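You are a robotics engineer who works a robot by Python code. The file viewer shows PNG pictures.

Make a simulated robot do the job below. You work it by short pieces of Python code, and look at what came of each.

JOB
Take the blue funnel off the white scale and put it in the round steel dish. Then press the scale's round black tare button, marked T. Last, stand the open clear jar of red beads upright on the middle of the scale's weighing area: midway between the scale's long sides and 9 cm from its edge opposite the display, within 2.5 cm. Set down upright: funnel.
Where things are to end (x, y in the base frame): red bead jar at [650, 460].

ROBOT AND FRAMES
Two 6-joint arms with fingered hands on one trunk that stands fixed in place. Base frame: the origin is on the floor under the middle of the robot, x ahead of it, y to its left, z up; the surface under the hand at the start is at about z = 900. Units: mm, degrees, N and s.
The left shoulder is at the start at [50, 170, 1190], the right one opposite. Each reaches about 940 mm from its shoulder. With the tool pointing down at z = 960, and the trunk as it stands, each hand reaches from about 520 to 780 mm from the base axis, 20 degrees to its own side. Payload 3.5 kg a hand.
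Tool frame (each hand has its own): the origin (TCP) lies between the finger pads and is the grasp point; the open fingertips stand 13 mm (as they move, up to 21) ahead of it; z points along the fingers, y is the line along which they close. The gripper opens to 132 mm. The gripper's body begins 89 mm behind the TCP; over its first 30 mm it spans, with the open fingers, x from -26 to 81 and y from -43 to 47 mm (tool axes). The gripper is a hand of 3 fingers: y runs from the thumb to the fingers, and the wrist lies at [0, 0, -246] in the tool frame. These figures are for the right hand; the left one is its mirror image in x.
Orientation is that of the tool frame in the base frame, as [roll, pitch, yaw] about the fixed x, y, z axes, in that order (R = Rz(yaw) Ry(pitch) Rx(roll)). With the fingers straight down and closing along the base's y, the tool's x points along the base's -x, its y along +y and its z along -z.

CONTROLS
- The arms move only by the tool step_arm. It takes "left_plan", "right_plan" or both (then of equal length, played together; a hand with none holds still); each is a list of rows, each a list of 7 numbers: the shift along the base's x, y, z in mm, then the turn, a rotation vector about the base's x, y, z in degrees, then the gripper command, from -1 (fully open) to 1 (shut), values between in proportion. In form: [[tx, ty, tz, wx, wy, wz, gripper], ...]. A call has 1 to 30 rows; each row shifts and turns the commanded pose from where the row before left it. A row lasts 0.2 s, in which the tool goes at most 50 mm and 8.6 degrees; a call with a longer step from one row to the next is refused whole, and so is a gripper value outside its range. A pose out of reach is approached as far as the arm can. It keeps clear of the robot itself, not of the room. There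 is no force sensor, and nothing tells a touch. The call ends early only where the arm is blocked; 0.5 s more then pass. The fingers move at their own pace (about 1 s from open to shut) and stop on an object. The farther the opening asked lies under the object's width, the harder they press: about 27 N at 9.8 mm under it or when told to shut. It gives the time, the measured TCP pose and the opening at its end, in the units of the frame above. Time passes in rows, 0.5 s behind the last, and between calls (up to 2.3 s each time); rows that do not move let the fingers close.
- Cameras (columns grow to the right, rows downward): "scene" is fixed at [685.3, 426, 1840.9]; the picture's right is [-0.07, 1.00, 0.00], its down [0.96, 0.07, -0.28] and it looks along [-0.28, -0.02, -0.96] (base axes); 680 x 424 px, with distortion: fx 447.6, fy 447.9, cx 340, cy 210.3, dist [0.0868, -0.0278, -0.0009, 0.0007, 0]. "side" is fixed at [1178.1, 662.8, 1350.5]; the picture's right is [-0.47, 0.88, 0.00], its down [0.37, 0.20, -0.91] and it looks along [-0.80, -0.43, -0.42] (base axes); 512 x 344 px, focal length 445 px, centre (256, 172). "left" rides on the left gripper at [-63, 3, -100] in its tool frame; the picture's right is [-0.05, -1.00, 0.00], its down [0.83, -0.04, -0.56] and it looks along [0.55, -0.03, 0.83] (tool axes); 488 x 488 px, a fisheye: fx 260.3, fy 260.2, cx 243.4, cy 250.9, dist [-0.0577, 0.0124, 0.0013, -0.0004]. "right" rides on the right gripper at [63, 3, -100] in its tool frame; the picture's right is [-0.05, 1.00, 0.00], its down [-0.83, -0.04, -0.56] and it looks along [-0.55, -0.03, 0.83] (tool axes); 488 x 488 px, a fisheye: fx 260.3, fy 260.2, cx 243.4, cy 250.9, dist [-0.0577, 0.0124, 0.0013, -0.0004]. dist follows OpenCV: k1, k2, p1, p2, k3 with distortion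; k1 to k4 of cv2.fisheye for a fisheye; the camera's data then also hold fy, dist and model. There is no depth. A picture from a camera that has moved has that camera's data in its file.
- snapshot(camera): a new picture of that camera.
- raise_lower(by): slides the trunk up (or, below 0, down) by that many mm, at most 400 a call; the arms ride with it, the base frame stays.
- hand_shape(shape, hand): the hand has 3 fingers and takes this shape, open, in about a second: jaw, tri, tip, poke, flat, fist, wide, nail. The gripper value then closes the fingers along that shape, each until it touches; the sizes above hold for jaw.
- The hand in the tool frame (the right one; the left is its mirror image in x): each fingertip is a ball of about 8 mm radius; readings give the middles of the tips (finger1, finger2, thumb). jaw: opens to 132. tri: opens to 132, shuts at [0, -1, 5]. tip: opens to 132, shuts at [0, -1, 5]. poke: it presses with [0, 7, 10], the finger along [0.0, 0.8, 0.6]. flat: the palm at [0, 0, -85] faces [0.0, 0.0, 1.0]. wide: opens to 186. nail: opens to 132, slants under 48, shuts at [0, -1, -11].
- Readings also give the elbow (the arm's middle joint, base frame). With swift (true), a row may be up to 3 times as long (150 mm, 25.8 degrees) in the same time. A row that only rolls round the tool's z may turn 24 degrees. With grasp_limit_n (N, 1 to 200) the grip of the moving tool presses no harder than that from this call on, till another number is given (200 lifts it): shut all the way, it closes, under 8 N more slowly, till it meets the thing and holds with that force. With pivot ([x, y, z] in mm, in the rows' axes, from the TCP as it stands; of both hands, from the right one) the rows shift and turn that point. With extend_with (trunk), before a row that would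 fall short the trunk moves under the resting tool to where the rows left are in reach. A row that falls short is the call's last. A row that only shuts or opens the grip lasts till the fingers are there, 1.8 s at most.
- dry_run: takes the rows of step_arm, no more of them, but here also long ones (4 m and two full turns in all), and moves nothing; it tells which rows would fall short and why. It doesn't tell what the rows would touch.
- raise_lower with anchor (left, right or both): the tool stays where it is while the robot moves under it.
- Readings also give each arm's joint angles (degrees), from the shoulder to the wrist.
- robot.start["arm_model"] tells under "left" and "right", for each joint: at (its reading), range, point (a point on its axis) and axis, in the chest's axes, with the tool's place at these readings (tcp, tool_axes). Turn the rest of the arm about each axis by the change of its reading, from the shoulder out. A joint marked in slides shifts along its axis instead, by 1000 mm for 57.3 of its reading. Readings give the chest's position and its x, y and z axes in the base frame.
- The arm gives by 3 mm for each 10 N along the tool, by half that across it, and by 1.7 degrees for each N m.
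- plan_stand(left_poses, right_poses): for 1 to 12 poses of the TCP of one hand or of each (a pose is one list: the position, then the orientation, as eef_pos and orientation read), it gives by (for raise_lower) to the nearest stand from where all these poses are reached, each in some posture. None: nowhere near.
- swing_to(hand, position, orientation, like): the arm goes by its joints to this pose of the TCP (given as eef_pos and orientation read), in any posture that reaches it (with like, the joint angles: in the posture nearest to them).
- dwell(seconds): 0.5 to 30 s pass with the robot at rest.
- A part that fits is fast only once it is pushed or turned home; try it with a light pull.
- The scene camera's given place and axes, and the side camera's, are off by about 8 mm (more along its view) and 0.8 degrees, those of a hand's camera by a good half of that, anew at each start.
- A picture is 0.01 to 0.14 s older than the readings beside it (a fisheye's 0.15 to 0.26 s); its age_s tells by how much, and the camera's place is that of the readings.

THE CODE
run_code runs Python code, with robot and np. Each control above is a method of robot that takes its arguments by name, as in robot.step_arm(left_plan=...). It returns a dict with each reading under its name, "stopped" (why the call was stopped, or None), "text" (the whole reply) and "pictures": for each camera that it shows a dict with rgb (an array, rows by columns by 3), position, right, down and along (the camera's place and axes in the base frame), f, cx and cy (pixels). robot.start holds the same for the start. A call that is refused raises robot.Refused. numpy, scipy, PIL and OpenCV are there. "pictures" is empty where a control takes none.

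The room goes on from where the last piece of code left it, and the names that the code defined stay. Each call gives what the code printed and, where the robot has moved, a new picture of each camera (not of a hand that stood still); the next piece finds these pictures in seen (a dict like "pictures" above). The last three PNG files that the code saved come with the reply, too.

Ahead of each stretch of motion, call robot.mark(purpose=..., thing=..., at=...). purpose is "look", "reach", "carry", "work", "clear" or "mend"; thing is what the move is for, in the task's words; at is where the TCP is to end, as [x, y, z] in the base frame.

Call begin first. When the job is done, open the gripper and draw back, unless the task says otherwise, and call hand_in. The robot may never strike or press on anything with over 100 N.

Request:
begin()

```text
The code runs in /workdir/runs/start0.
t: 0.0
left_eef_pos: [437.6, 493.6, 1157.8]
left_orientation: [179.9, 0.0, 179.9]
left_gripper_width: 131.8
left_shape: jaw
left_fingertips: [[-12.3, 73.0, 5.1], [12.3, 73.8, 5.3], [-0.5, -75.7, 3.8]]
left_joint angles: [39.8, 113.1, 0.0, 7.4, 0.0, -113.1, 50.2]
left_elbow: [367.3, 434.2, 1367.3]
right_eef_pos: [601.8, 68.8, 1154.9]
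right_orientation: [180.0, -0.1, -180.0]
right_gripper_width: 131.7
right_shape: jaw
right_fingertips: [[11.9, 73.2, 4.7], [-11.7, 74.0, 5.6], [0.2, -74.7, 4.0]]
right_joint angles: [-23.3, 109.4, 0.0, 12.5, 0.0, -109.4, -66.7]
right_elbow: [517.0, 31.3, 1366.6]
trunk travel left (down, up): [-675.0, 35.0]
chest position: [0.3, 1.0, 1190.5]
chest axes: [[1.0, 0.0, -0.0001], [0.0, 1.0, -0.0007], [0.0001, 0.0007, 1.0]]
at 0 s; pictures: scene, right, left, side
```

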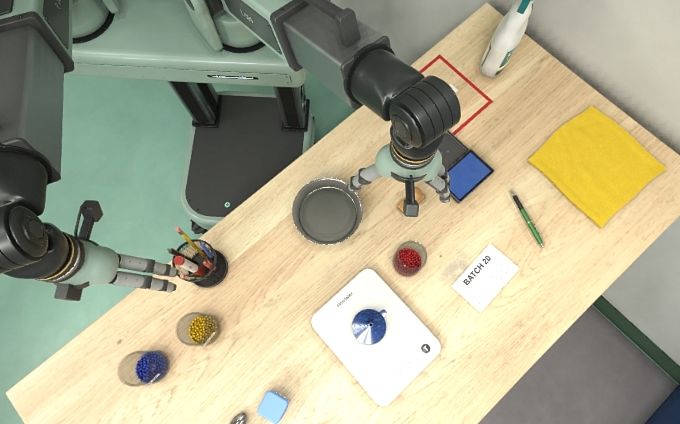

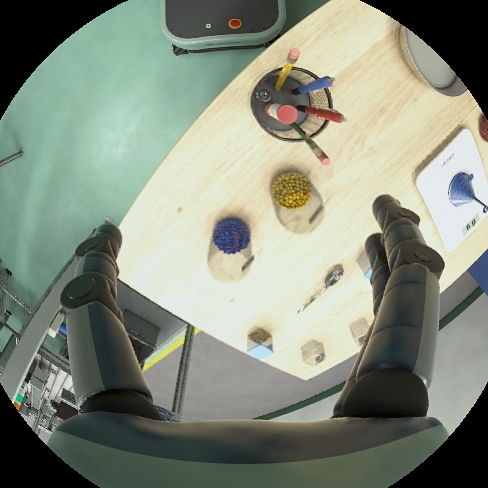

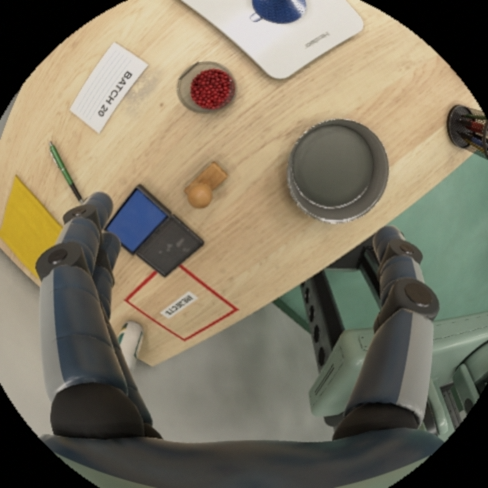

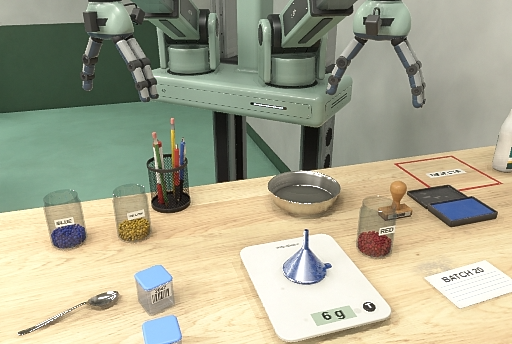

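```python
import numpy as np, cv2
from PIL import Image
S=robot.start
print(S.keys())
for k,v in S['pictures'].items():
    print(k,{a:(b if a!='rgb' else b.shape) for a,b in v.items()})
print(S['arm_model'])
def crop(pic,box,scale,name,grid=None):
    im=Image.fromarray(pic['rgb']).crop(box)
    im=im.resize((im.width*scale,im.height*scale),Image.BICUBIC)
    im.save(name)
P0=S['pictures']
crop(P0['scene'],(280,160,480,420),4,'a.png')
crop(P0['side'],(220,150,440,344),5,'b.png')
crop(P0['left'],(140,0,420,240),4,'c.png')
```

```text
dict_keys(['stopped', 'text', 't', 'left_eef_pos', 'left_orientation', 'left_gripper_width', 'left_shape', 'left_fingertips', 'left_joint angles', 'left_elbow', 'right_eef_pos', 'right_orientation', 'right_gripper_width', 'right_shape', 'right_fingertips', 'right_joint angles', 'right_elbow', 'trunk travel left (down, up)', 'chest position', 'chest axes', 'pictures', 'arm_model'])
scene {'position': array([ 685.3,  426. , 1840.9]), 'right': array([-0.0677,  0.9977,  0.    ]), 'down': array([ 0.9588,  0.065 , -0.2764]), 'along': array([-0.2758, -0.0187, -0.961 ]), 'f': 447.6, 'cx': 340.0, 'cy': 210.3, 'fy': 447.9, 'dist': array([ 0.0868, -0.0278, -0.0009,  0.0007,  0.    ]), 'model': 'radial', 'age_s': 0.033, 'rgb': (424, 680, 3)}
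right {'position': array([ 539.9,   72.8, 1254.8]), 'right': array([ 0.0518,  0.9986, -0.0015]), 'down': array([ 0.8308, -0.0423,  0.555 ]), 'along': array([ 0.5542, -0.03  , -0.8318]), 'f': 260.3, 'cx': 243.4, 'cy': 250.9, 'fy': 260.2, 'dist': array([-0.0577,  0.0124,  0.0013, -0.0004]), 'model': 'fisheye', 'age_s': 0.192, 'rgb': (488, 488, 3)}
left {'position': array([ 501. ,  498. , 1259.9]), 'right': array([ 5.230e-02, -9.987e-01,  3.000e-04]), 'down': array([-0.8304, -0.0434,  0.5556]), 'along': array([-0.5548, -0.0293, -0.8315]), 'f': 260.3, 'cx': 243.4, 'cy': 250.9, 'fy': 260.2, 'dist': array([-0.0577,  0.0124,  0.0013, -0.0004]), 'model': 'fisheye', 'age_s': 0.178, 'rgb': (488, 488, 3)}
side {'position': array([1178.1,  662.8, 1350.5]), 'right': array([-0.4712,  0.882 ,  0.    ]), 'down': array([ 0.3717,  0.1986, -0.9069]), 'along': array([-0.7999, -0.4273, -0.4214]), 'f': 445.3, 'cx': 256.0, 'cy': 172.0, 'age_s': 0.015, 'rgb': (344, 512, 3)}
{'left': {'at': [39.81, 113.1, 0.0, 7.37, 0.0, -113.1, 50.19], 'range': [[-107.0, 107.0], [38.0, 138.0], [0.0, 0.0], [0.0, 16.0], [-164.0, 164.0], [-115.0, 115.0], [-172.0, 172.0]], 'point': [[49.9, 169.3, -129.2], [49.9, 169.2, 0.8], [261.9, 345.8, 118.7], [366.8, 433.2, 177.0], [366.8, 433.2, 177.0], [437.5, 492.1, 216.3], [437.5, 492.1, 151.3]], 'axis': [[-0.0001, -0.0007, 1.0], [0.6402, -0.7682, -0.0005], [0.0, 0.0, 0.0], [0.7066, 0.5886, 0.3928], [-0.7066, -0.5886, -0.3928], [0.6402, -0.7682, -0.0005], [-0.0001, -0.0007, 1.0]], 'slides': [False, False, False, True, False, False, False], 'tcp': [437.5, 492.3, -30.0], 'tool_axes': [[-1.0, 0.0, -0.0001], [0.0, 1.0, 0.0007], [0.0001, 0.0007, -1.0]]}, 'right': {'at': [-23.34, 109.38, 0.0, 12.49, 0.0, -109.37, -66.65], 'range': [[-107.0, 107.0], [38.0, 138.0], [0.0, 0.0], [0.0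, 16.0], [-164.0, 164.0], [-115.0, 115.0], [-172.0, 172.0]], 'point': [[49.9, -170.7, -129.4], [49.9, -170.8, 0.6], [309.8, -58.7, 100.2], [515.9, 30.2, 179.2], [515.9, 30.2, 179.2], [602.5, 67.6, 212.5], [602.5, 67.6, 147.5]], 'axis': [[0.0001, 0.0007, -1.0], [0.3962, -0.9181, -0.0006], [0.0, 0.0, 0.0], [0.8661, 0.3736, 0.3321], [0.8661, 0.3736, 0.3321], [0.3962, -0.9181, -0.0005], [0.0001, 0.0006, -1.0]], 'slides': [False, False, False, True, False, False, False], 'tcp': [602.5, 67.7, -33.9], 'tool_axes': [[-1.0, 0.0001, -0.0001], [0.0001, 1.0, 0.0006], [0.0001, 0.0006, -1.0]]}}
at 0 s; pictures: a.png, b.png, c.png
```

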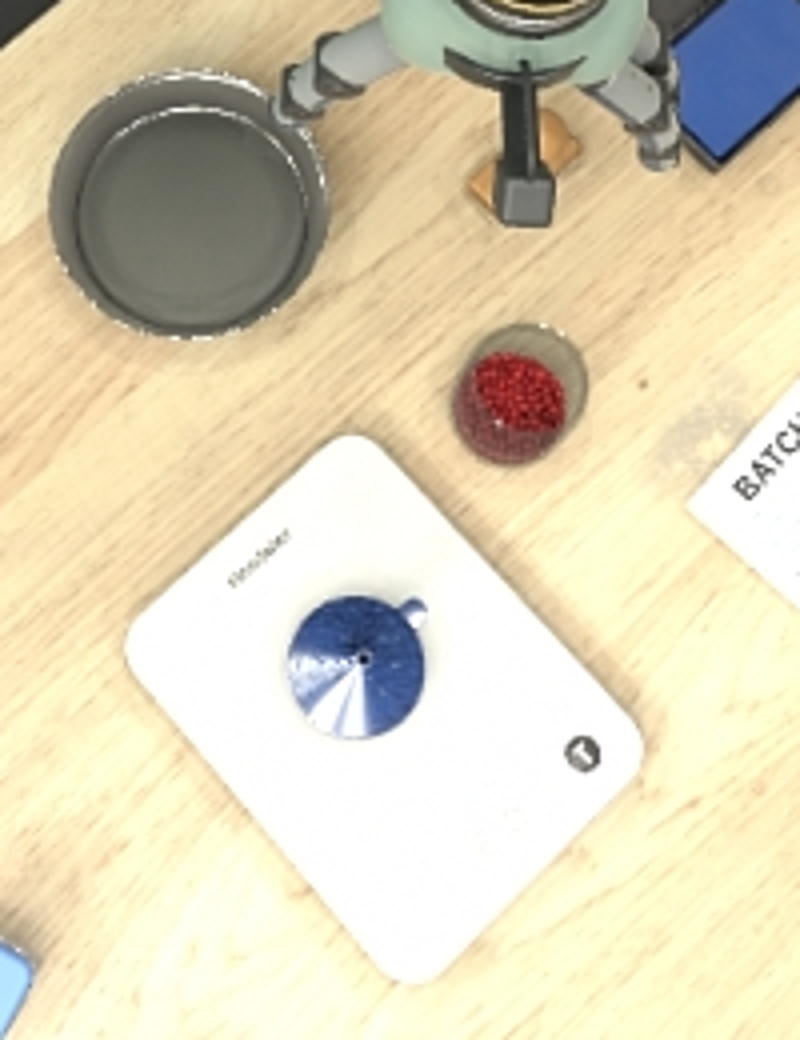

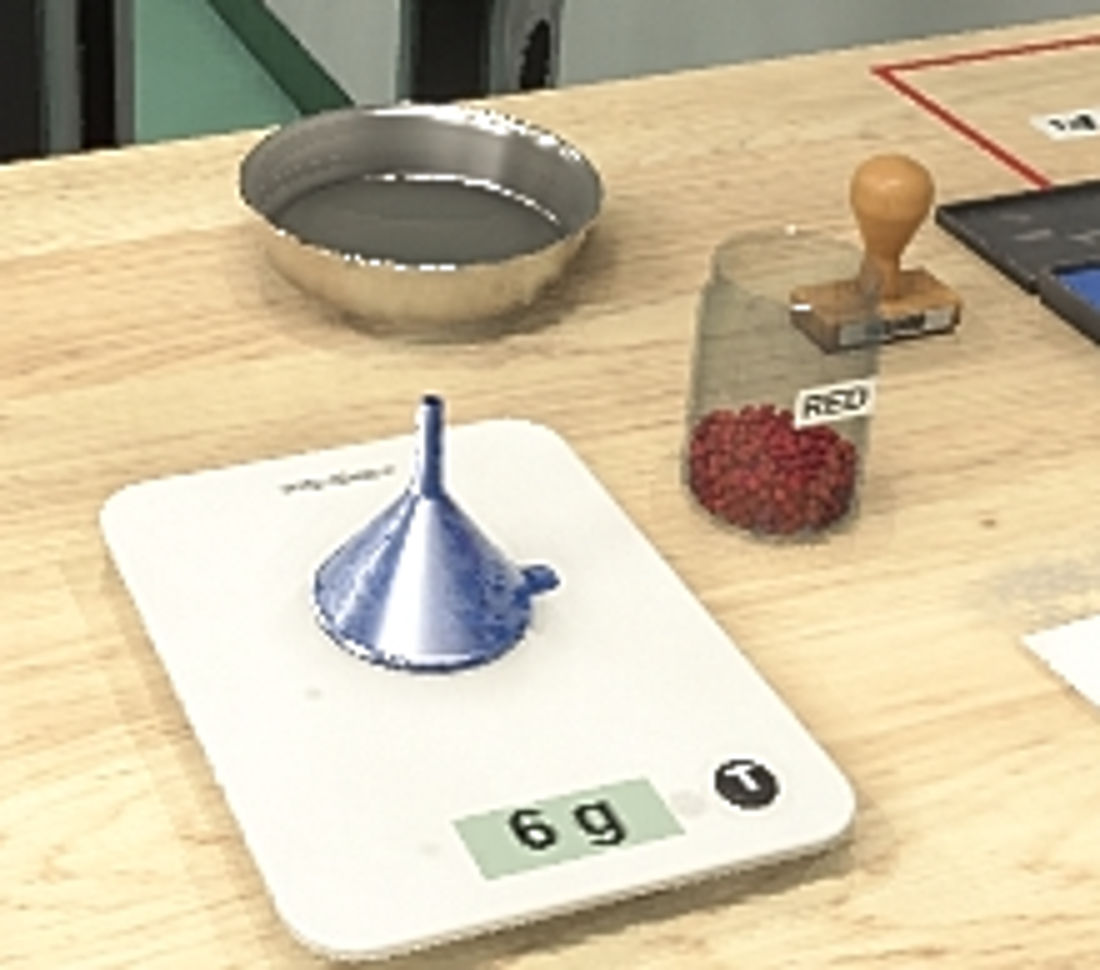

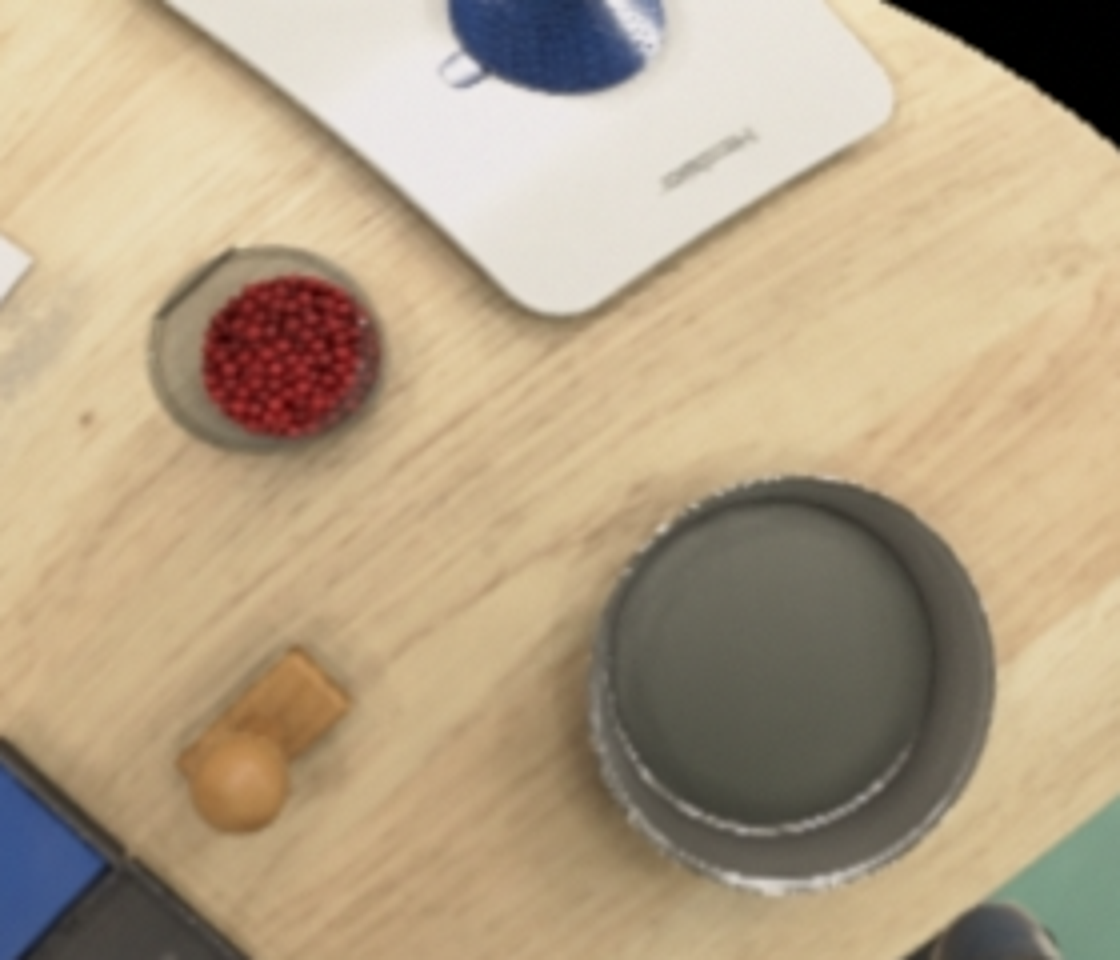

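```python
from scipy.spatial.transform import Rotation as Rot
from scipy.optimize import least_squares
def camR(p):
    R=np.array([p['right'],p['down'],p['along']],float)
    u,s,vt=np.linalg.svd(R); return u@vt
def Kmat(p): return np.array([[p['f'],0,p['cx']],[0,p.get('fy',p['f']),p['cy']],[0,0,1.]])
def ray(p,uv):
    pt=np.array([[uv]],float)
    m=p.get('model')
    if m=='fisheye': n=cv2.fisheye.undistortPoints(pt,Kmat(p),np.array(p['dist'],float))[0,0]
    elif m=='radial': n=cv2.undistortPoints(pt,Kmat(p),np.array(p['dist'],float))[0,0]
    else: n=np.array([(uv[0]-p['cx'])/p['f'],(uv[1]-p['cy'])/p['f']])
    d=camR(p).T@np.array([n[0],n[1],1.]); return np.array(p['position'],float),d/np.linalg.norm(d)
def proj(p,X):
    X=np.atleast_2d(np.array(X,float))
    c=(X-np.array(p['position']))@camR(p).T
    m=p.get('model')
    x=c[:,0]/c[:,2]; y=c[:,1]/c[:,2]
    if m=='fisheye':
        rr=np.hypot(c[:,0],c[:,1]); th=np.arctan2(rr,c[:,2]); k=p['dist']
        thd=th*(1+k[0]*th**2+k[1]*th**4+k[2]*th**6+k[3]*th**8)
        x=c[:,0]/np.maximum(rr,1e-9)*thd; y=c[:,1]/np.maximum(rr,1e-9)*thd
    elif m=='radial':
        k1,k2,p1,p2,k3=p['dist']; r2=x*x+y*y; s=1+k1*r2+k2*r2*r2+k3*r2**3
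        x,y=x*s+2*p1*x*y+p2*(r2+2*x*x), y*s+p1*(r2+2*y*y)+2*p2*x*y
    return np.stack([p['f']*x+p['cx'],p.get('fy',p['f'])*y+p['cy']],1)
def onz(p,uv,z):
    o,d=ray(p,uv); return o+d*(z-o[2])/d[2]
def tri(obs):
    A=np.zeros((3,3));b=np.zeros(3);L=[]
    for p,uv in obs:
        o,d=ray(p,uv); M=np.eye(3)-np.outer(d,d); A+=M;b+=M@o;L.append((M,o))
    X=np.linalg.solve(A,b); return X,[round(float(np.linalg.norm(M@(X-o))),1) for M,o in L]
np.set_printoptions(precision=1,suppress=True)
sc=lambda u,v:(280+u/4-.5,160+v/4-.5)
sd=lambda u,v:(220+u/5-.5,150+v/5-.5)
lf=lambda u,v:(140+u/4-.5,0+v/4-.5)
print('spout top',tri([(P0['scene'],sc(364,659)),(P0['side'],sd(432,400))]))
print('T',tri([(P0['scene'],sc(583,754)),(P0['side'],sd(746,783))]))
print('logo',tri([(P0['scene'],sc(260,558)),(P0['side'],sd(338,480)),(P0['left'],lf(709,160))]))
print('knot',tri([(P0['scene'],sc(643,384)),(P0['side'],sd(989,522)),(P0['left'],lf(86,418))]))
print('knot sc-lf',tri([(P0['scene'],sc(643,384)),(P0['left'],lf(86,418))]))
print('knot sc-sd',tri([(P0['scene'],sc(643,384)),(P0['side'],sd(989,522))]))
print('knot lf-sd',tri([(P0['left'],lf(86,418)),(P0['side'],sd(989,522))]))
print('stamp knob',tri([(P0['side'],sd(892,192)),(P0['left'],lf(239,780))]))
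crop(P0['right'],(388,90,488,270),6,'a.png')
crop(P0['scene'],(360,170,600,330),4,'b.png')
crop(P0['side'],(330,150,512,320),5,'c.png')
```

```text
spout top (array([ 657.1,  473.3, 1003.9]), [6.2, 6.2])
T (array([690.5, 582.9, 934.2]), [7.4, 7.4])
logo (array([604.3, 419.1, 927.4]), [10.9, 3.7, 8.5])
knot (array([500.4, 614. , 909.1]), [10.0, 4.7, 5.7])
knot sc-lf (array([495.1, 629.4, 859.6]), [5.6, 5.6])
knot sc-sd (array([504.9, 616.1, 914.3]), [6.8, 6.8])
knot lf-sd (array([498.1, 609.1, 907.2]), [0.0, 0.0])
stamp knob (array([384.9, 545.3, 966.4]), [0.3, 0.3])
at 0 s; pictures: a.png, b.png, c.png
```

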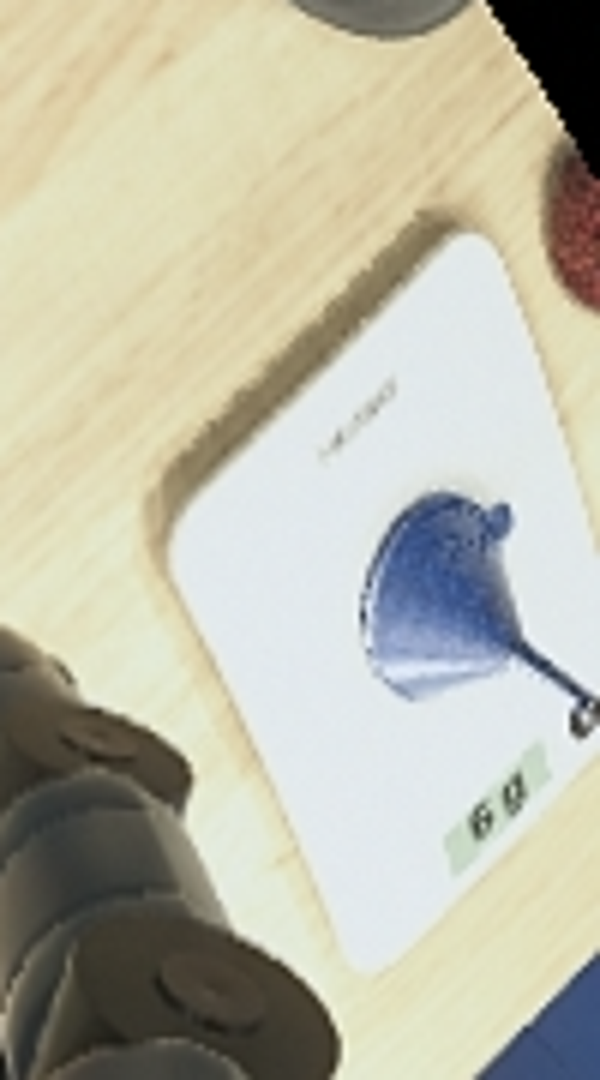

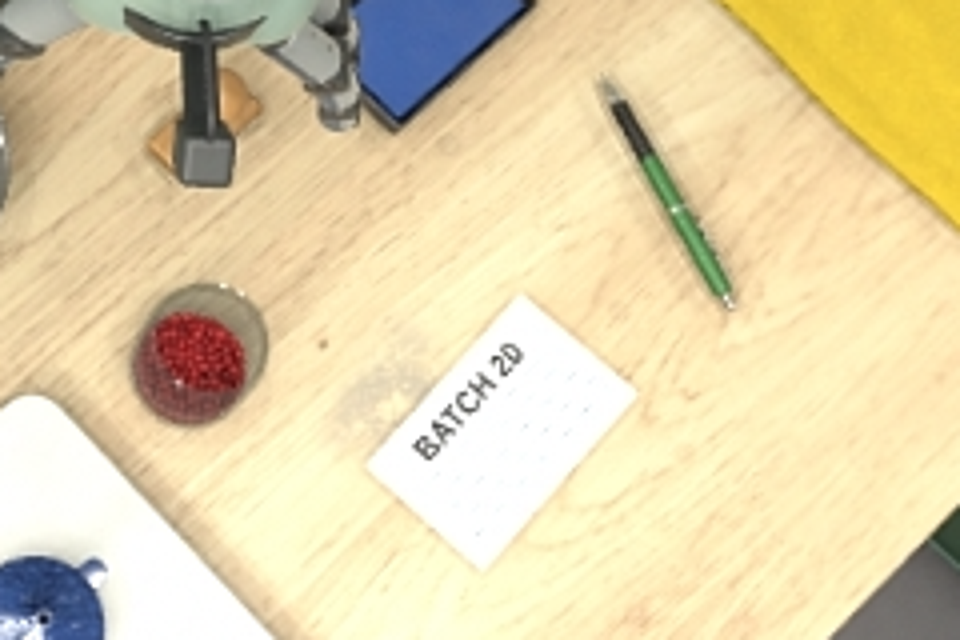

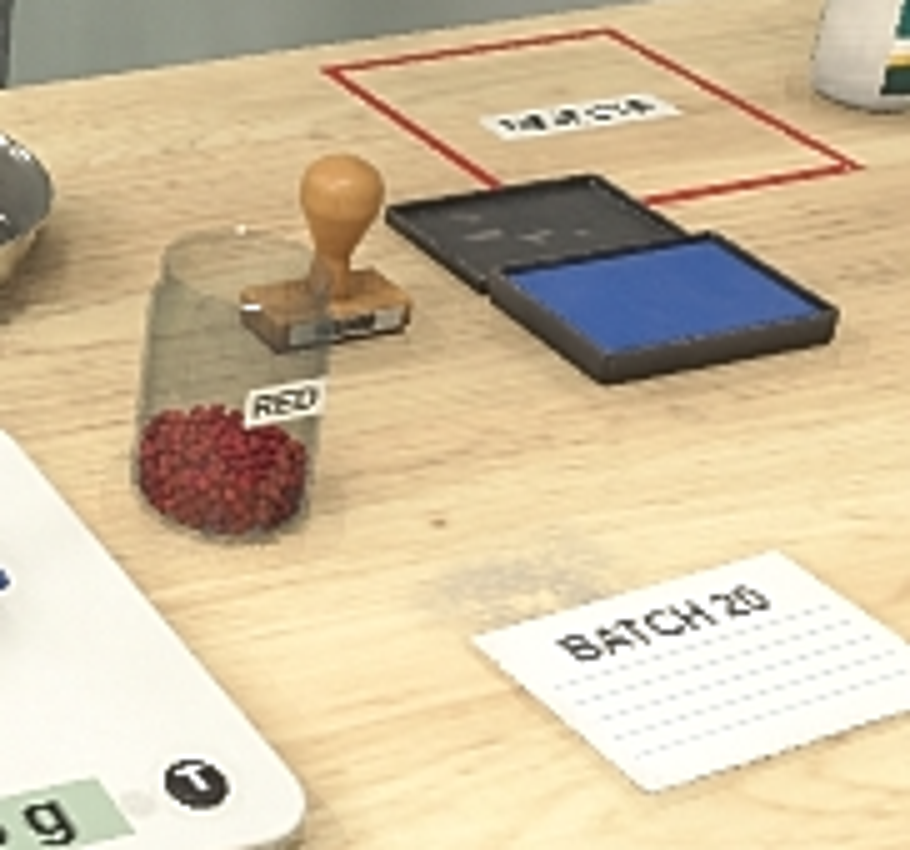

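```python
crop(P0['left'],(30,20,270,360),4,'a.png')
crop(P0['scene'],(330,30,520,220),5,'b.png')
crop(P0['side'],(60,20,440,130),4,'c.png')
def Rof(o): return Rot.from_euler('xyz',o,degrees=True).as_matrix()
def tips(r,h):
    return np.array(r[h+'_eef_pos'])+np.array(r[h+'_fingertips'])@Rof(r[h+'_orientation']).T
for h in ('left','right'):
    t=tips(S,h); print(h,t,proj(P0['scene'],t),proj(P0['side'],t),proj(P0[h],t))
```

```text
left [[ 450.   566.6 1152.8]
 [ 425.4  567.4 1152.6]
 [ 438.   417.9 1153.9]] [[437.1 194. ]
 [437.7 179.6]
 [345.3 180.9]] [[418.7 102.4]
 [421.9  98.9]
 [331.8  88.9]] [[103.  211.2]
 [110.9 251.2]
 [383.8 245.2]]
right [[ 589.9  142.  1150.2]
 [ 613.5  142.8 1149.3]
 [ 601.6   -5.9 1150.9]] [[159.4 263.1]
 [157.3 278.7]
 [ 58.2 264.8]] [[151.6  91.6]
 [142.9  95.3]
 [ 85.5  83. ]] [[387.5 211.9]
 [378.9 250.2]
 [102.8 245.1]]
at 0 s; pictures: a.png, b.png, c.png
```

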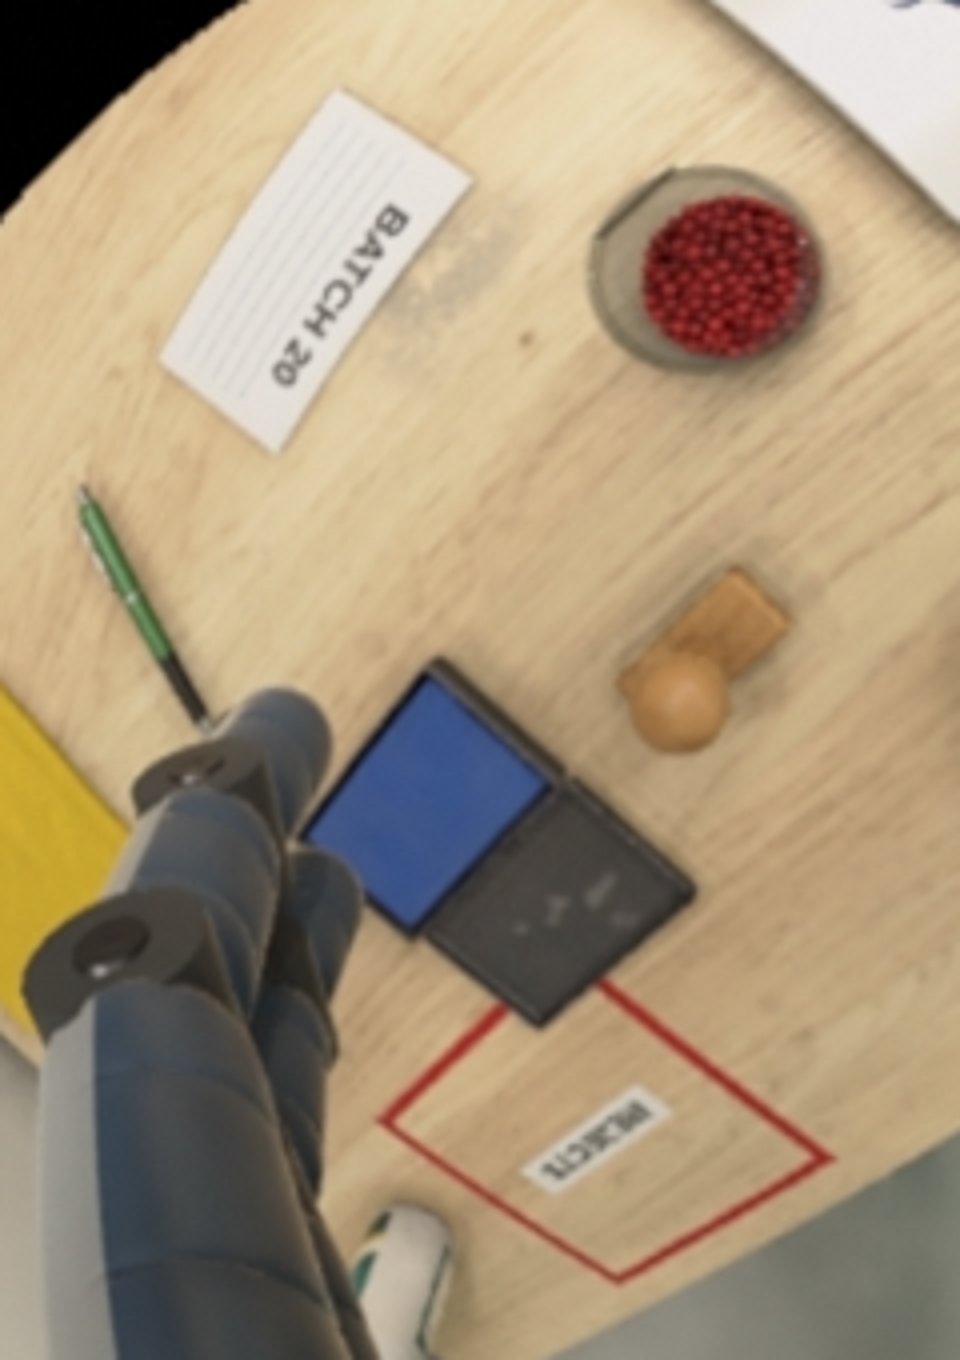

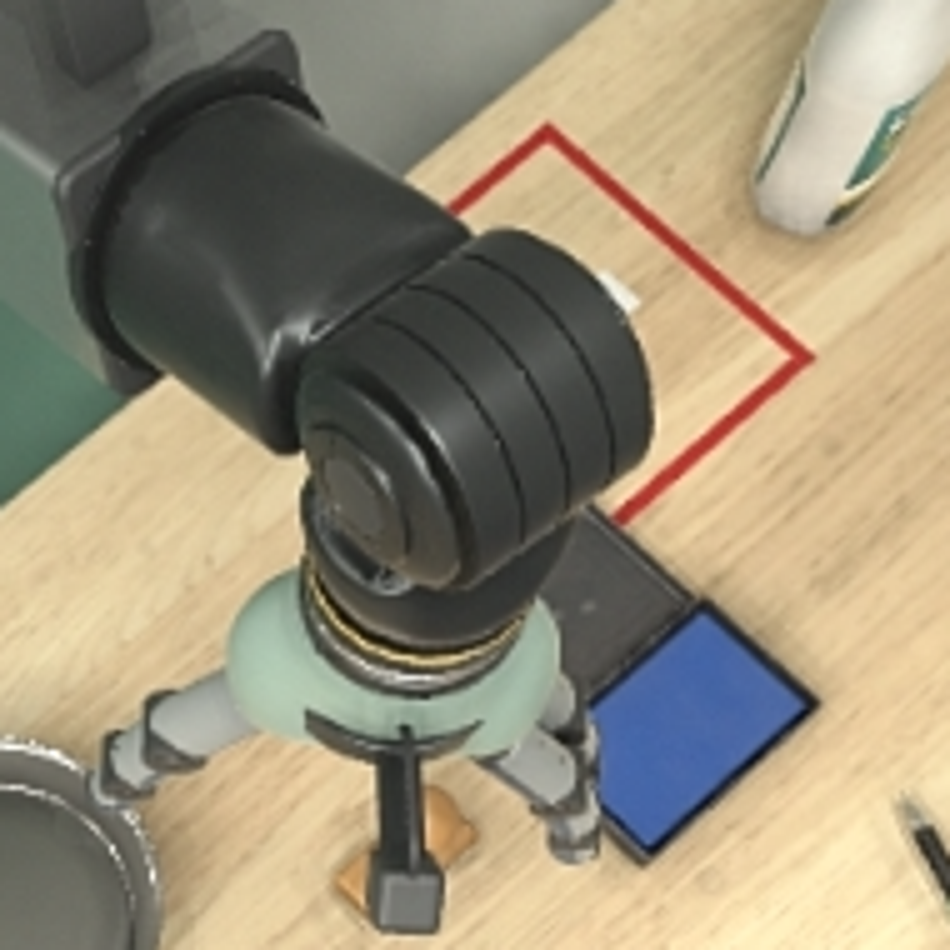

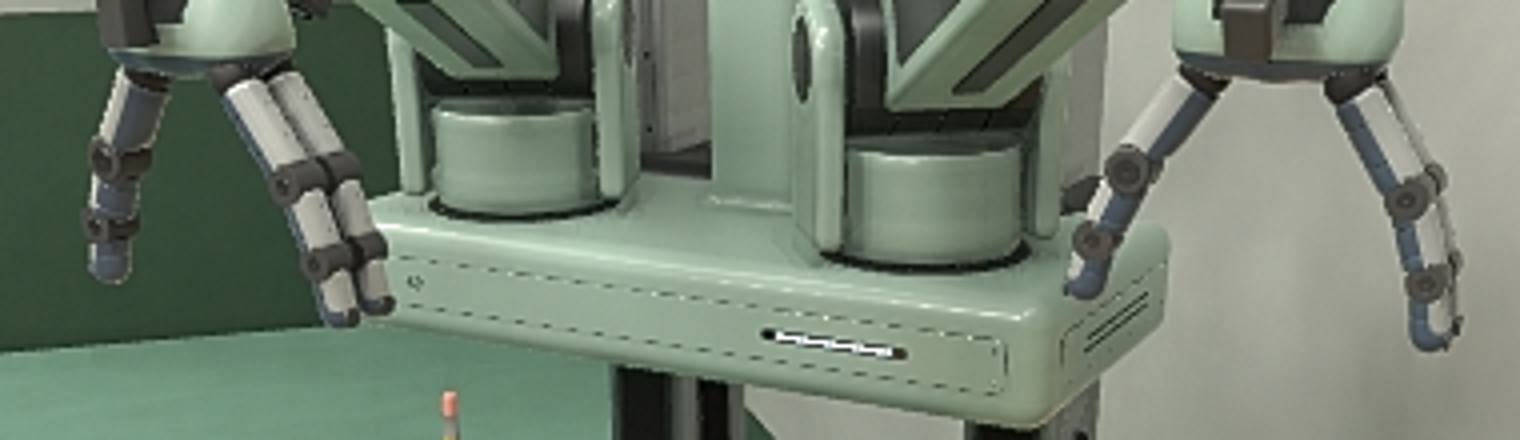

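```python
crop(P0['scene'],(100,210,320,424),5,'a.png')
crop(P0['side'],(0,100,220,344),5,'b.png')
crop(P0['right'],(190,30,400,380),4,'c.png')
```

```text
at 0 s; pictures: a.png, b.png, c.png
```

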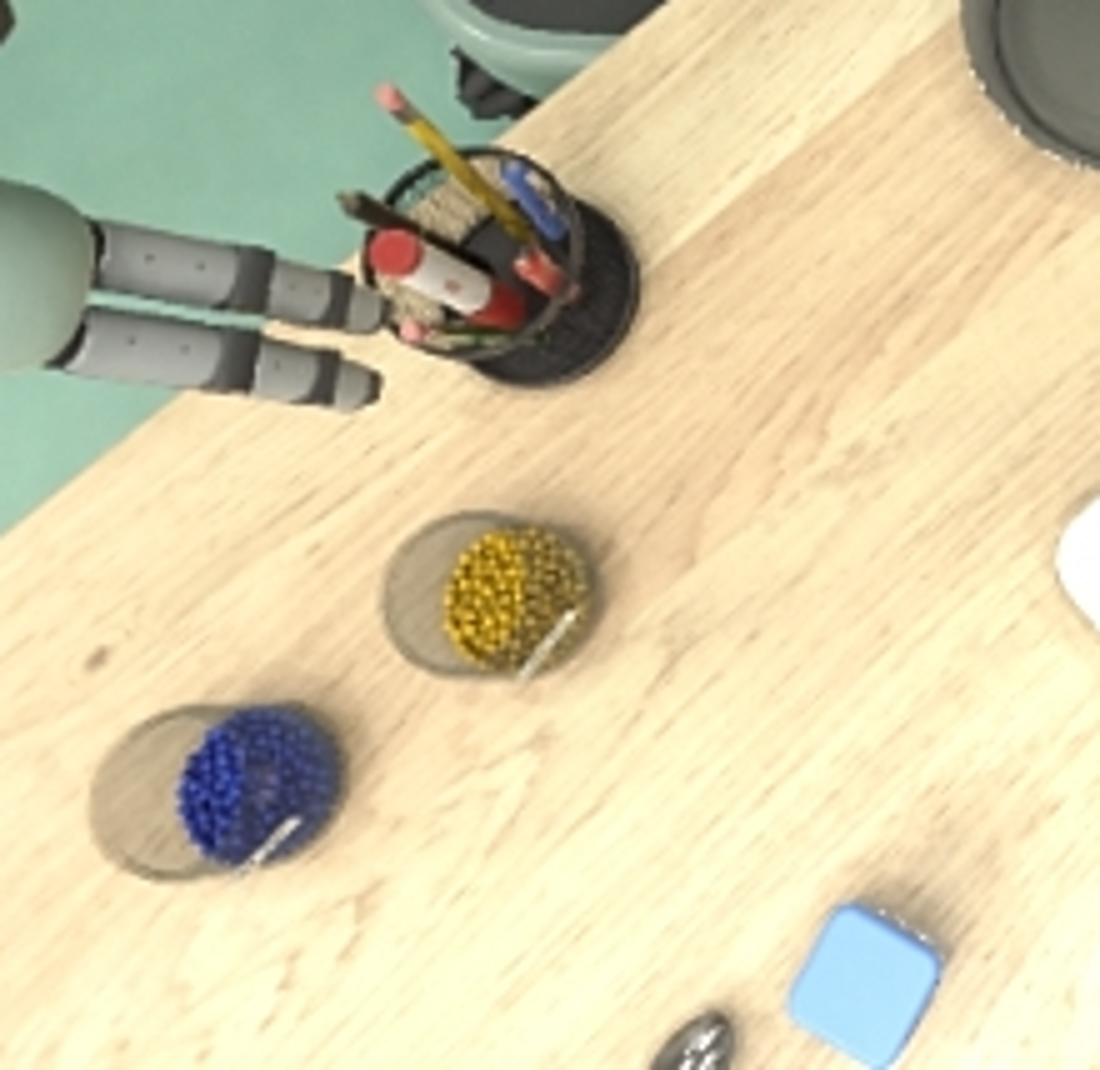

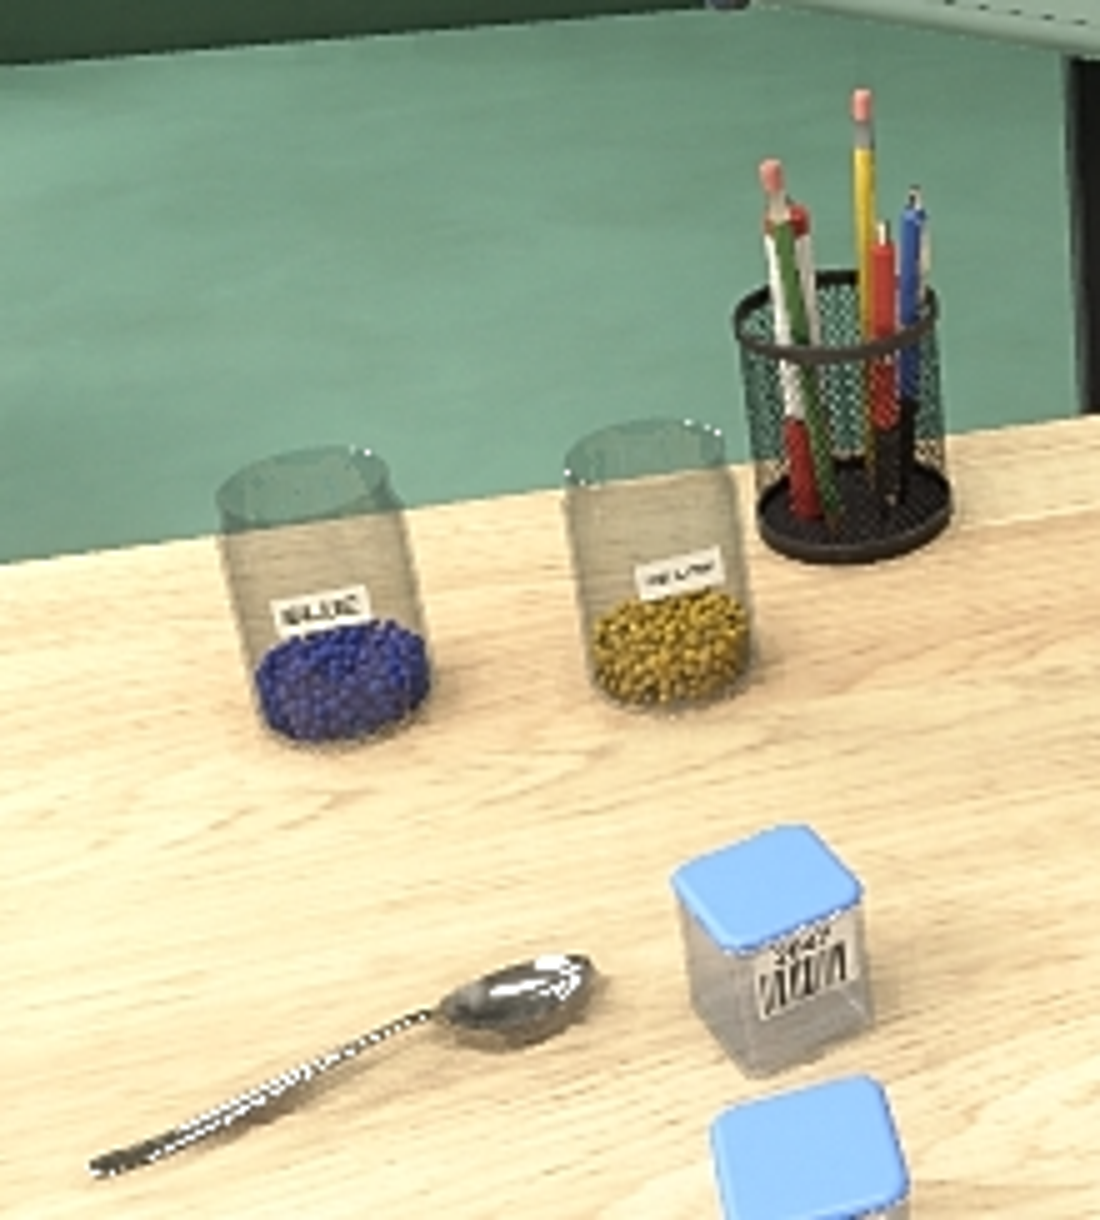

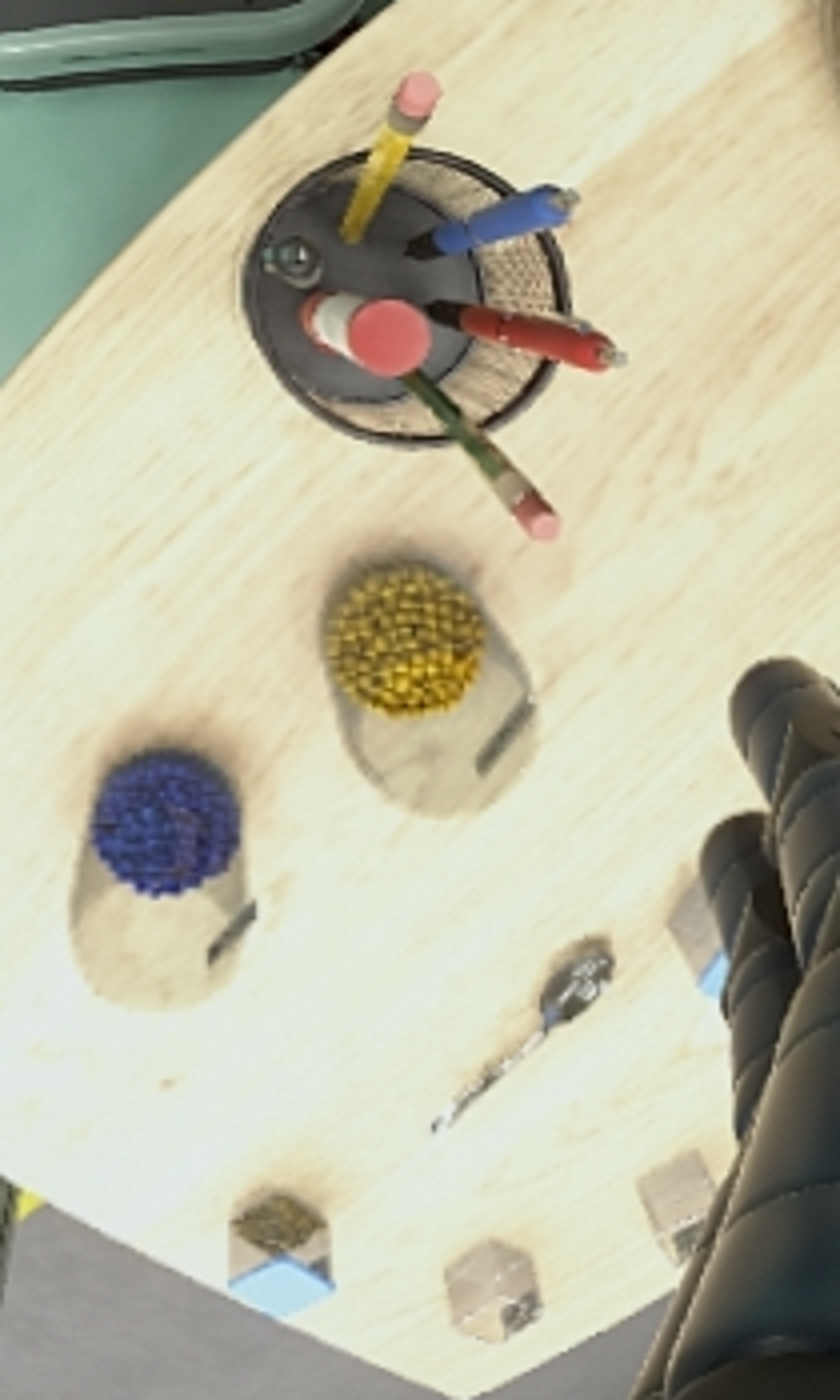

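```python
def C(x0,y0,s): return lambda u,v:(x0+u/s-.5,y0+v/s-.5)
sc2=C(360,170,4); sd2=C(330,150,5); lf2=C(30,20,4); sc3=C(330,30,5); sd3=C(60,20,4)
sc4=C(100,210,5); sd4=C(0,100,5); rt4=C(190,30,4); rt1=C(388,90,6)
PICS={'scene':P0['scene'],'side':P0['side'],'left0':P0['left'],'right0':P0['right']}
CAMOF={'scene':'scene','side':'side','left0':'left','right0':'right'}
OBS={ # name: (kind, [(pic,uv,sigma)])
'cardA':('t',[('scene',sc2(366,465)),('side',sd2(470,637)),('left0',lf2(475,180))]),
'cardB':('t',[('scene',sc2(522,292)),('side',sd2(777,549)),('left0',lf2(275,456))]),
'cardC':('t',[('scene',sc2(639,393)),('left0',lf2(158,358))]),
'cardD':('t',[('scene',sc2(483,572)),('side',sd2(652,794)),('left0',lf2(338,87))]),
'knot':('t',[('scene',sc(643,384)),('side',sd(989,522)),('left0',lf(86,418))]),
'r1':('t',[('side',sd2(331,72)),('left0',lf2(824,1158))]),
'r2':('t',[('scene',sc3(548,132)),('side',sd2(607,33)),('left0',lf2(619,1278))]),
'r3':('t',[('scene',sc3(806,357)),('side',sd2(850,165)),('left0',lf2(387,1121))]),
'penend':('f',[('scene',sc2(730,305)),('left0',lf2(83,491))]),
'knob':('f',[('side',sd(892,192)),('left0',lf(239,781))]),
'spout':('f',[('scene',sc(364,659)),('side',sd(432,400))]),
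'T':('s',[('scene',sc(583,754)),('side',sd(746,783))]),
'logo':('s',[('scene',sc(260,558)),('side',sd(338,480)),('left0',lf(709,160)),('right0',rt1(358,420))]),
'disp':('s',[('side',sd(570,829)),('right0',rt1(498,808))]),
'erY':('f',[('scene',sc4(389,97)),('side',sd4(862,94)),('right0',rt4(420,90))]),
'erG':('f',[('scene',sc4(411,332)),('side',sd4(770,165)),('right0',rt4(544,526))]),
'mark':('f',[('scene',sc4(395,252)),('right0',rt4(391,338))]),
'redpen':('f',[('side',sd4(884,224)),('right0',rt4(620,358))]),
'bluepen':('f',[('side',sd4(915,188)),('right0',rt4(572,198))]),
'spoonend':('f',[('side',sd4(92,1168)),('right0',rt4(435,1130))]),
'lid':('f',[('scene',sc4(865,986)),('side',sd4(767,884))]),
}
tl=tips(S,'left'); tr=tips(S,'right')
KNOWN=[('side',sd3(1430,330),tl[0],1.),('side',sd3(1086,279),tl[2],1.),('side',sd3(376,300),tr[0],1.),('side',sd3(341,309),tr[1],1.),('side',sd3(110,263),tr[2],1.),
('scene',sc4(357,311),tr[0],1.2),('scene',sc4(353,386),tr[1],1.2),('scene',sc3(576,838),tl[0],1.2),('scene',sc3(116,783),tl[2],1.2),
('left0',lf2(283,737),tl[0],2.5),('left0',lf2(322,887),tl[1],2.5),('right0',rt4(778,705),tr[0],2.5),('right0',rt4(741,853),tr[1],2.5),('left0',(387,241),tl[2],2.5),('right0',(108,235),tr[2],2.5)]
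CN=['scene','side','left','right']
def corr(p,d):
    q=dict(p); R=camR(p); q['position']=np.array(p['position'])+R.T@d[:3]
    R2=Rot.from_rotvec(np.radians(d[3:])).as_matrix()@R
    q['right'],q['down'],q['along']=R2; return q
def bundle(verbose=True):
    names=list(OBS); X0=[tri([(PICS[o[0]],o[1]) for o in OBS[n][1]])[0] for n in names]
    x0=np.concatenate([np.zeros(24),[900,925],np.ravel(X0)])
    def f(x,show=False):
        D=dict(zip(CN,x[:24].reshape(4,6))); zt,zs=x[24:26]; X=x[26:].reshape(-1,3)
        Q={k:corr(p,D[CAMOF[k]]) for k,p in PICS.items()}; r=[]
        for c in CN:
            s=np.array([5,5,8,.5,.5,.5])*(1 if c in('scene','side') else .55); r+=list(D[c]/s)
        r.append((zt-900)/8)
        for n,Xi in zip(names,X):
            k,ob=OBS[n]; e=[]
            for o in ob:
                ee=(proj(Q[o[0]],Xi)[0]-o[1]); e.append(ee); r+=list(ee/(o[2] if len(o)>2 else .6))
            if k=='t': r.append((Xi[2]-zt)/.5)
            if k=='s': r.append((Xi[2]-zs)/.7)
            if show: print(n,Xi,np.round(np.linalg.norm(e,axis=1),1))
        for pn,uv,Xk,s in KNOWN:
            ee=proj(Q[pn],Xk)[0]-uv; r+=list(ee/s)
            if show: print('known',pn,ee)
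        return np.array(r)
    s=least_squares(f,x0,loss='soft_l1',f_scale=1.5)
    if verbose: f(s.x,True)
    D=dict(zip(CN,s.x[:24].reshape(4,6))); print({k:np.round(v,2).tolist() for k,v in D.items()},s.x[24:26])
    return D,s.x[24],s.x[25],dict(zip(names,s.x[26:].reshape(-1,3)))
D,ZT,ZS,PT=bundle()
```

```text
cardA [556.5 630.1 903.5] [0.1 0.3 0.2]
cardB [460.3 713.7 903.5] [0.1 0.4 0.5]
cardC [511.  770.9 903.4] [0.1 0.1]
cardD [606.8 687.8 903.4] [0.1 0.3 0.2]
knot [494.2 609.8 903.2] [0.3 0.5 0.3]
r1 [121.1 493.5 903.3] [0.3 0.1]
r2 [  6.1 609.2 903.3] [0.3 0.3 0.1]
r3 [122.4 726.2 903.3] [0.4 0.1 0.4]
penend [462.1 818.9 905.9] [0. 0.]
knob [379.6 545.8 963.2] [0.2 0.1]
spout [647.5 462.1 993.9] [0. 0.]
T [682.5 574.  920.3] [0.1 0.1]
logo [598.2 410.8 920.3] [0.3 0.3 0.4 0.4]
disp [722.5 536.4 920.2] [0.  0.1]
erY [ 503.7  108.9 1074.2] [0.6 0.4 0.2]
erG [ 587.1  131.  1074.8] [0.1 0.1 0. ]
mark [ 554.   107.4 1039.8] [0. 0.]
redpen [ 555.   156.5 1044.9] [0.2 0.1]
bluepen [ 519.8  145.2 1046.1] [0.2 0.1]
spoonend [934.7 164.  903.1] [0. 0.]
lid [799.3 290.  950.1] [0.3 0.2]
known side [0.1 0.7]
known side [0.2 0.6]
known side [-0.5 -1. ]
known side [-0.3  0.5]
known side [0.3 0.2]
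known scene [ 0.4 -0.5]
known scene [-0.7 -0.1]
known scene [-0.5  1.1]
known scene [0.1 0.8]
known left0 [0.6 1.2]
known left0 [-1.3  4.8]
known right0 [ 0.2 -0.4]
known right0 [1.6 0.5]
known left0 [-0.2 -0.7]
known right0 [-2.2  2. ]
{'scene': [-5.38, -2.78, -7.59, -0.53, 0.6, -0.97], 'side': [-1.79, 1.84, -7.98, -0.19, -0.04, -0.33], 'left': [-0.39, 2.62, 3.02, 0.02, -0.06, 0.06], 'right': [0.29, 4.13, -3.12, 0.02, 0.11, 0.26]} [903.4 920.3]
at 0 s; pictures: none, as the robot has not moved
```

```python
Q={k:corr(p,D[CAMOF[k]]) for k,p in PICS.items()}
def fitcirc(obs,x0):
    def f(x):
        r=[]
        th=np.linspace(0,2*np.pi,1440)
        pts=np.stack([x[0]+x[3]*np.cos(th),x[1]+x[3]*np.sin(th),np.full_like(th,x[2])],1)
        for p,uvs in obs:
            pr=proj(p,pts)
            for uv in uvs:
                dd=np.linalg.norm(pr-uv,axis=1); i=np.argmin(dd); a=pr[i]; b=pr[(i+1)%1439]; t=(b-a)/np.linalg.norm(b-a)
                r.append(t[0]*(uv[1]-a[1])-t[1]*(uv[0]-a[0]))
        return r
    s=least_squares(f,x0,diff_step=1e-4); return s.x,np.round(s.fun,1)
print('dish rim',fitcirc([(Q['scene'],[sc(50,205),sc(190,69),sc(330,205),sc(190,339)]),(Q['side'],[sd(240,188),sd(604,192),sd(420,102),sd(425,268)]),(Q['left0'],[lf(590,690),lf(995,680),lf(795,476),lf(790,893)])],[420,390,940,68]))
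print('dish floor',fitcirc([(Q['scene'],[sc(78,218),sc(190,107),sc(306,215)]),(Q['side'],[sd(410,177),sd(545,212),sd(290,208)]),(Q['left0'],[lf(612,660),lf(933,665),lf(775,500),lf(775,831)])],[420,390,910,58]))
print('funnel base',fitcirc([(Q['scene'],[sc(288,668),sc(425,668),sc(357,595),sc(357,740)]),(Q['side'],[sd(313,598),sd(430,673),sd(534,605)]),(Q['left0'],[lf(570,96),lf(665,20),lf(448,5)])],[647,462,922,35]))
print('jar rim',fitcirc([(Q['scene'],[sc(530,324),sc(588,385),sc(472,380)]),(Q['side'],[sd(712,262),sd(790,227),sd(870,268)]),(Q['left0'],[lf(158,350),lf(250,447)])],[515,548,975,27]))
print('jar base',fitcirc([(Q['scene'],[sc(452,408),sc(510,466)]),(Q['side'],[sd(682,480),sd(775,545),sd(862,500)]),(Q['left0'],[lf(383,350)])],[515,548,905,28]))
for uv in [sc(124,650),sc(352,434),sc(645,750),sc(413,985)]: print(onz(Q['scene'],uv,ZS))
from PIL import ImageDraw
def overlay(p,box,scale,name,curves=(),pts=()):
    im=Image.fromarray(p['rgb']).crop(box); im=im.resize((im.width*scale,im.height*scale),Image.BICUBIC); d=ImageDraw.Draw(im)
    T=lambda X:[tuple(a) for a in (proj(p,X)+.5-np.array(box[:2]))*scale]
    for c in curves: d.line(T(c),fill=(0,255,0),width=1)
    for X in pts:
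        u,v=T(X)[0]; d.line([(u-6,v),(u+6,v)],fill=(255,0,255)); d.line([(u,v-6),(u,v+6)],fill=(255,0,255))
    im.save(name)
def circ(x,y,z,r):
    th=np.linspace(0,2*np.pi,73); return np.stack([x+r*np.cos(th),y+r*np.sin(th),np.full_like(th,z)],1)
crop(Q['side'],(345,185,405,265),12,'a.png')
crop(Q['side'],(275,220,340,290),14,'b.png')
crop(Q['left0'],(170,55,245,120),12,'c.png')
```

```text
dish rim (array([416.6, 364.7, 944. ,  74.3]), array([-0.3, -0.3, -0.1,  0.2, -0.1,  0.3,  0.4,  0.5, -0.3,  0.1, -0.1,
        0.2]))
dish floor (array([416.2, 364.4, 914.1,  62.5]), array([-0.4, -0.1, -0.1, -0.3,  0.4, -0.9, -0.5,  0.4,  0.4,  0.6]))
funnel base (array([648. , 461.9, 920.6,  34.6]), array([-0.2, -0.2,  0.1,  0.1, -0.5,  0.3,  0.5, -0.1,  0.5, -0.4]))
jar rim (array([511.6, 536.6, 992.7,  26.8]), array([-0.4,  1. ,  0.1, -0.2,  0.4, -0.7, -0.3,  0.3]))
jar base (array([510.8, 539.4, 901.5,  30.6]), array([-0. , -0. ,  0.4,  0. ,  0. , -0.3]))
[646.4 345.3 920.3]
[532.  455.7 920.3]
[678.8 603.9 920.3]
[790.3 493.3 920.3]
at 0 s; pictures: a.png, b.png, c.png
```

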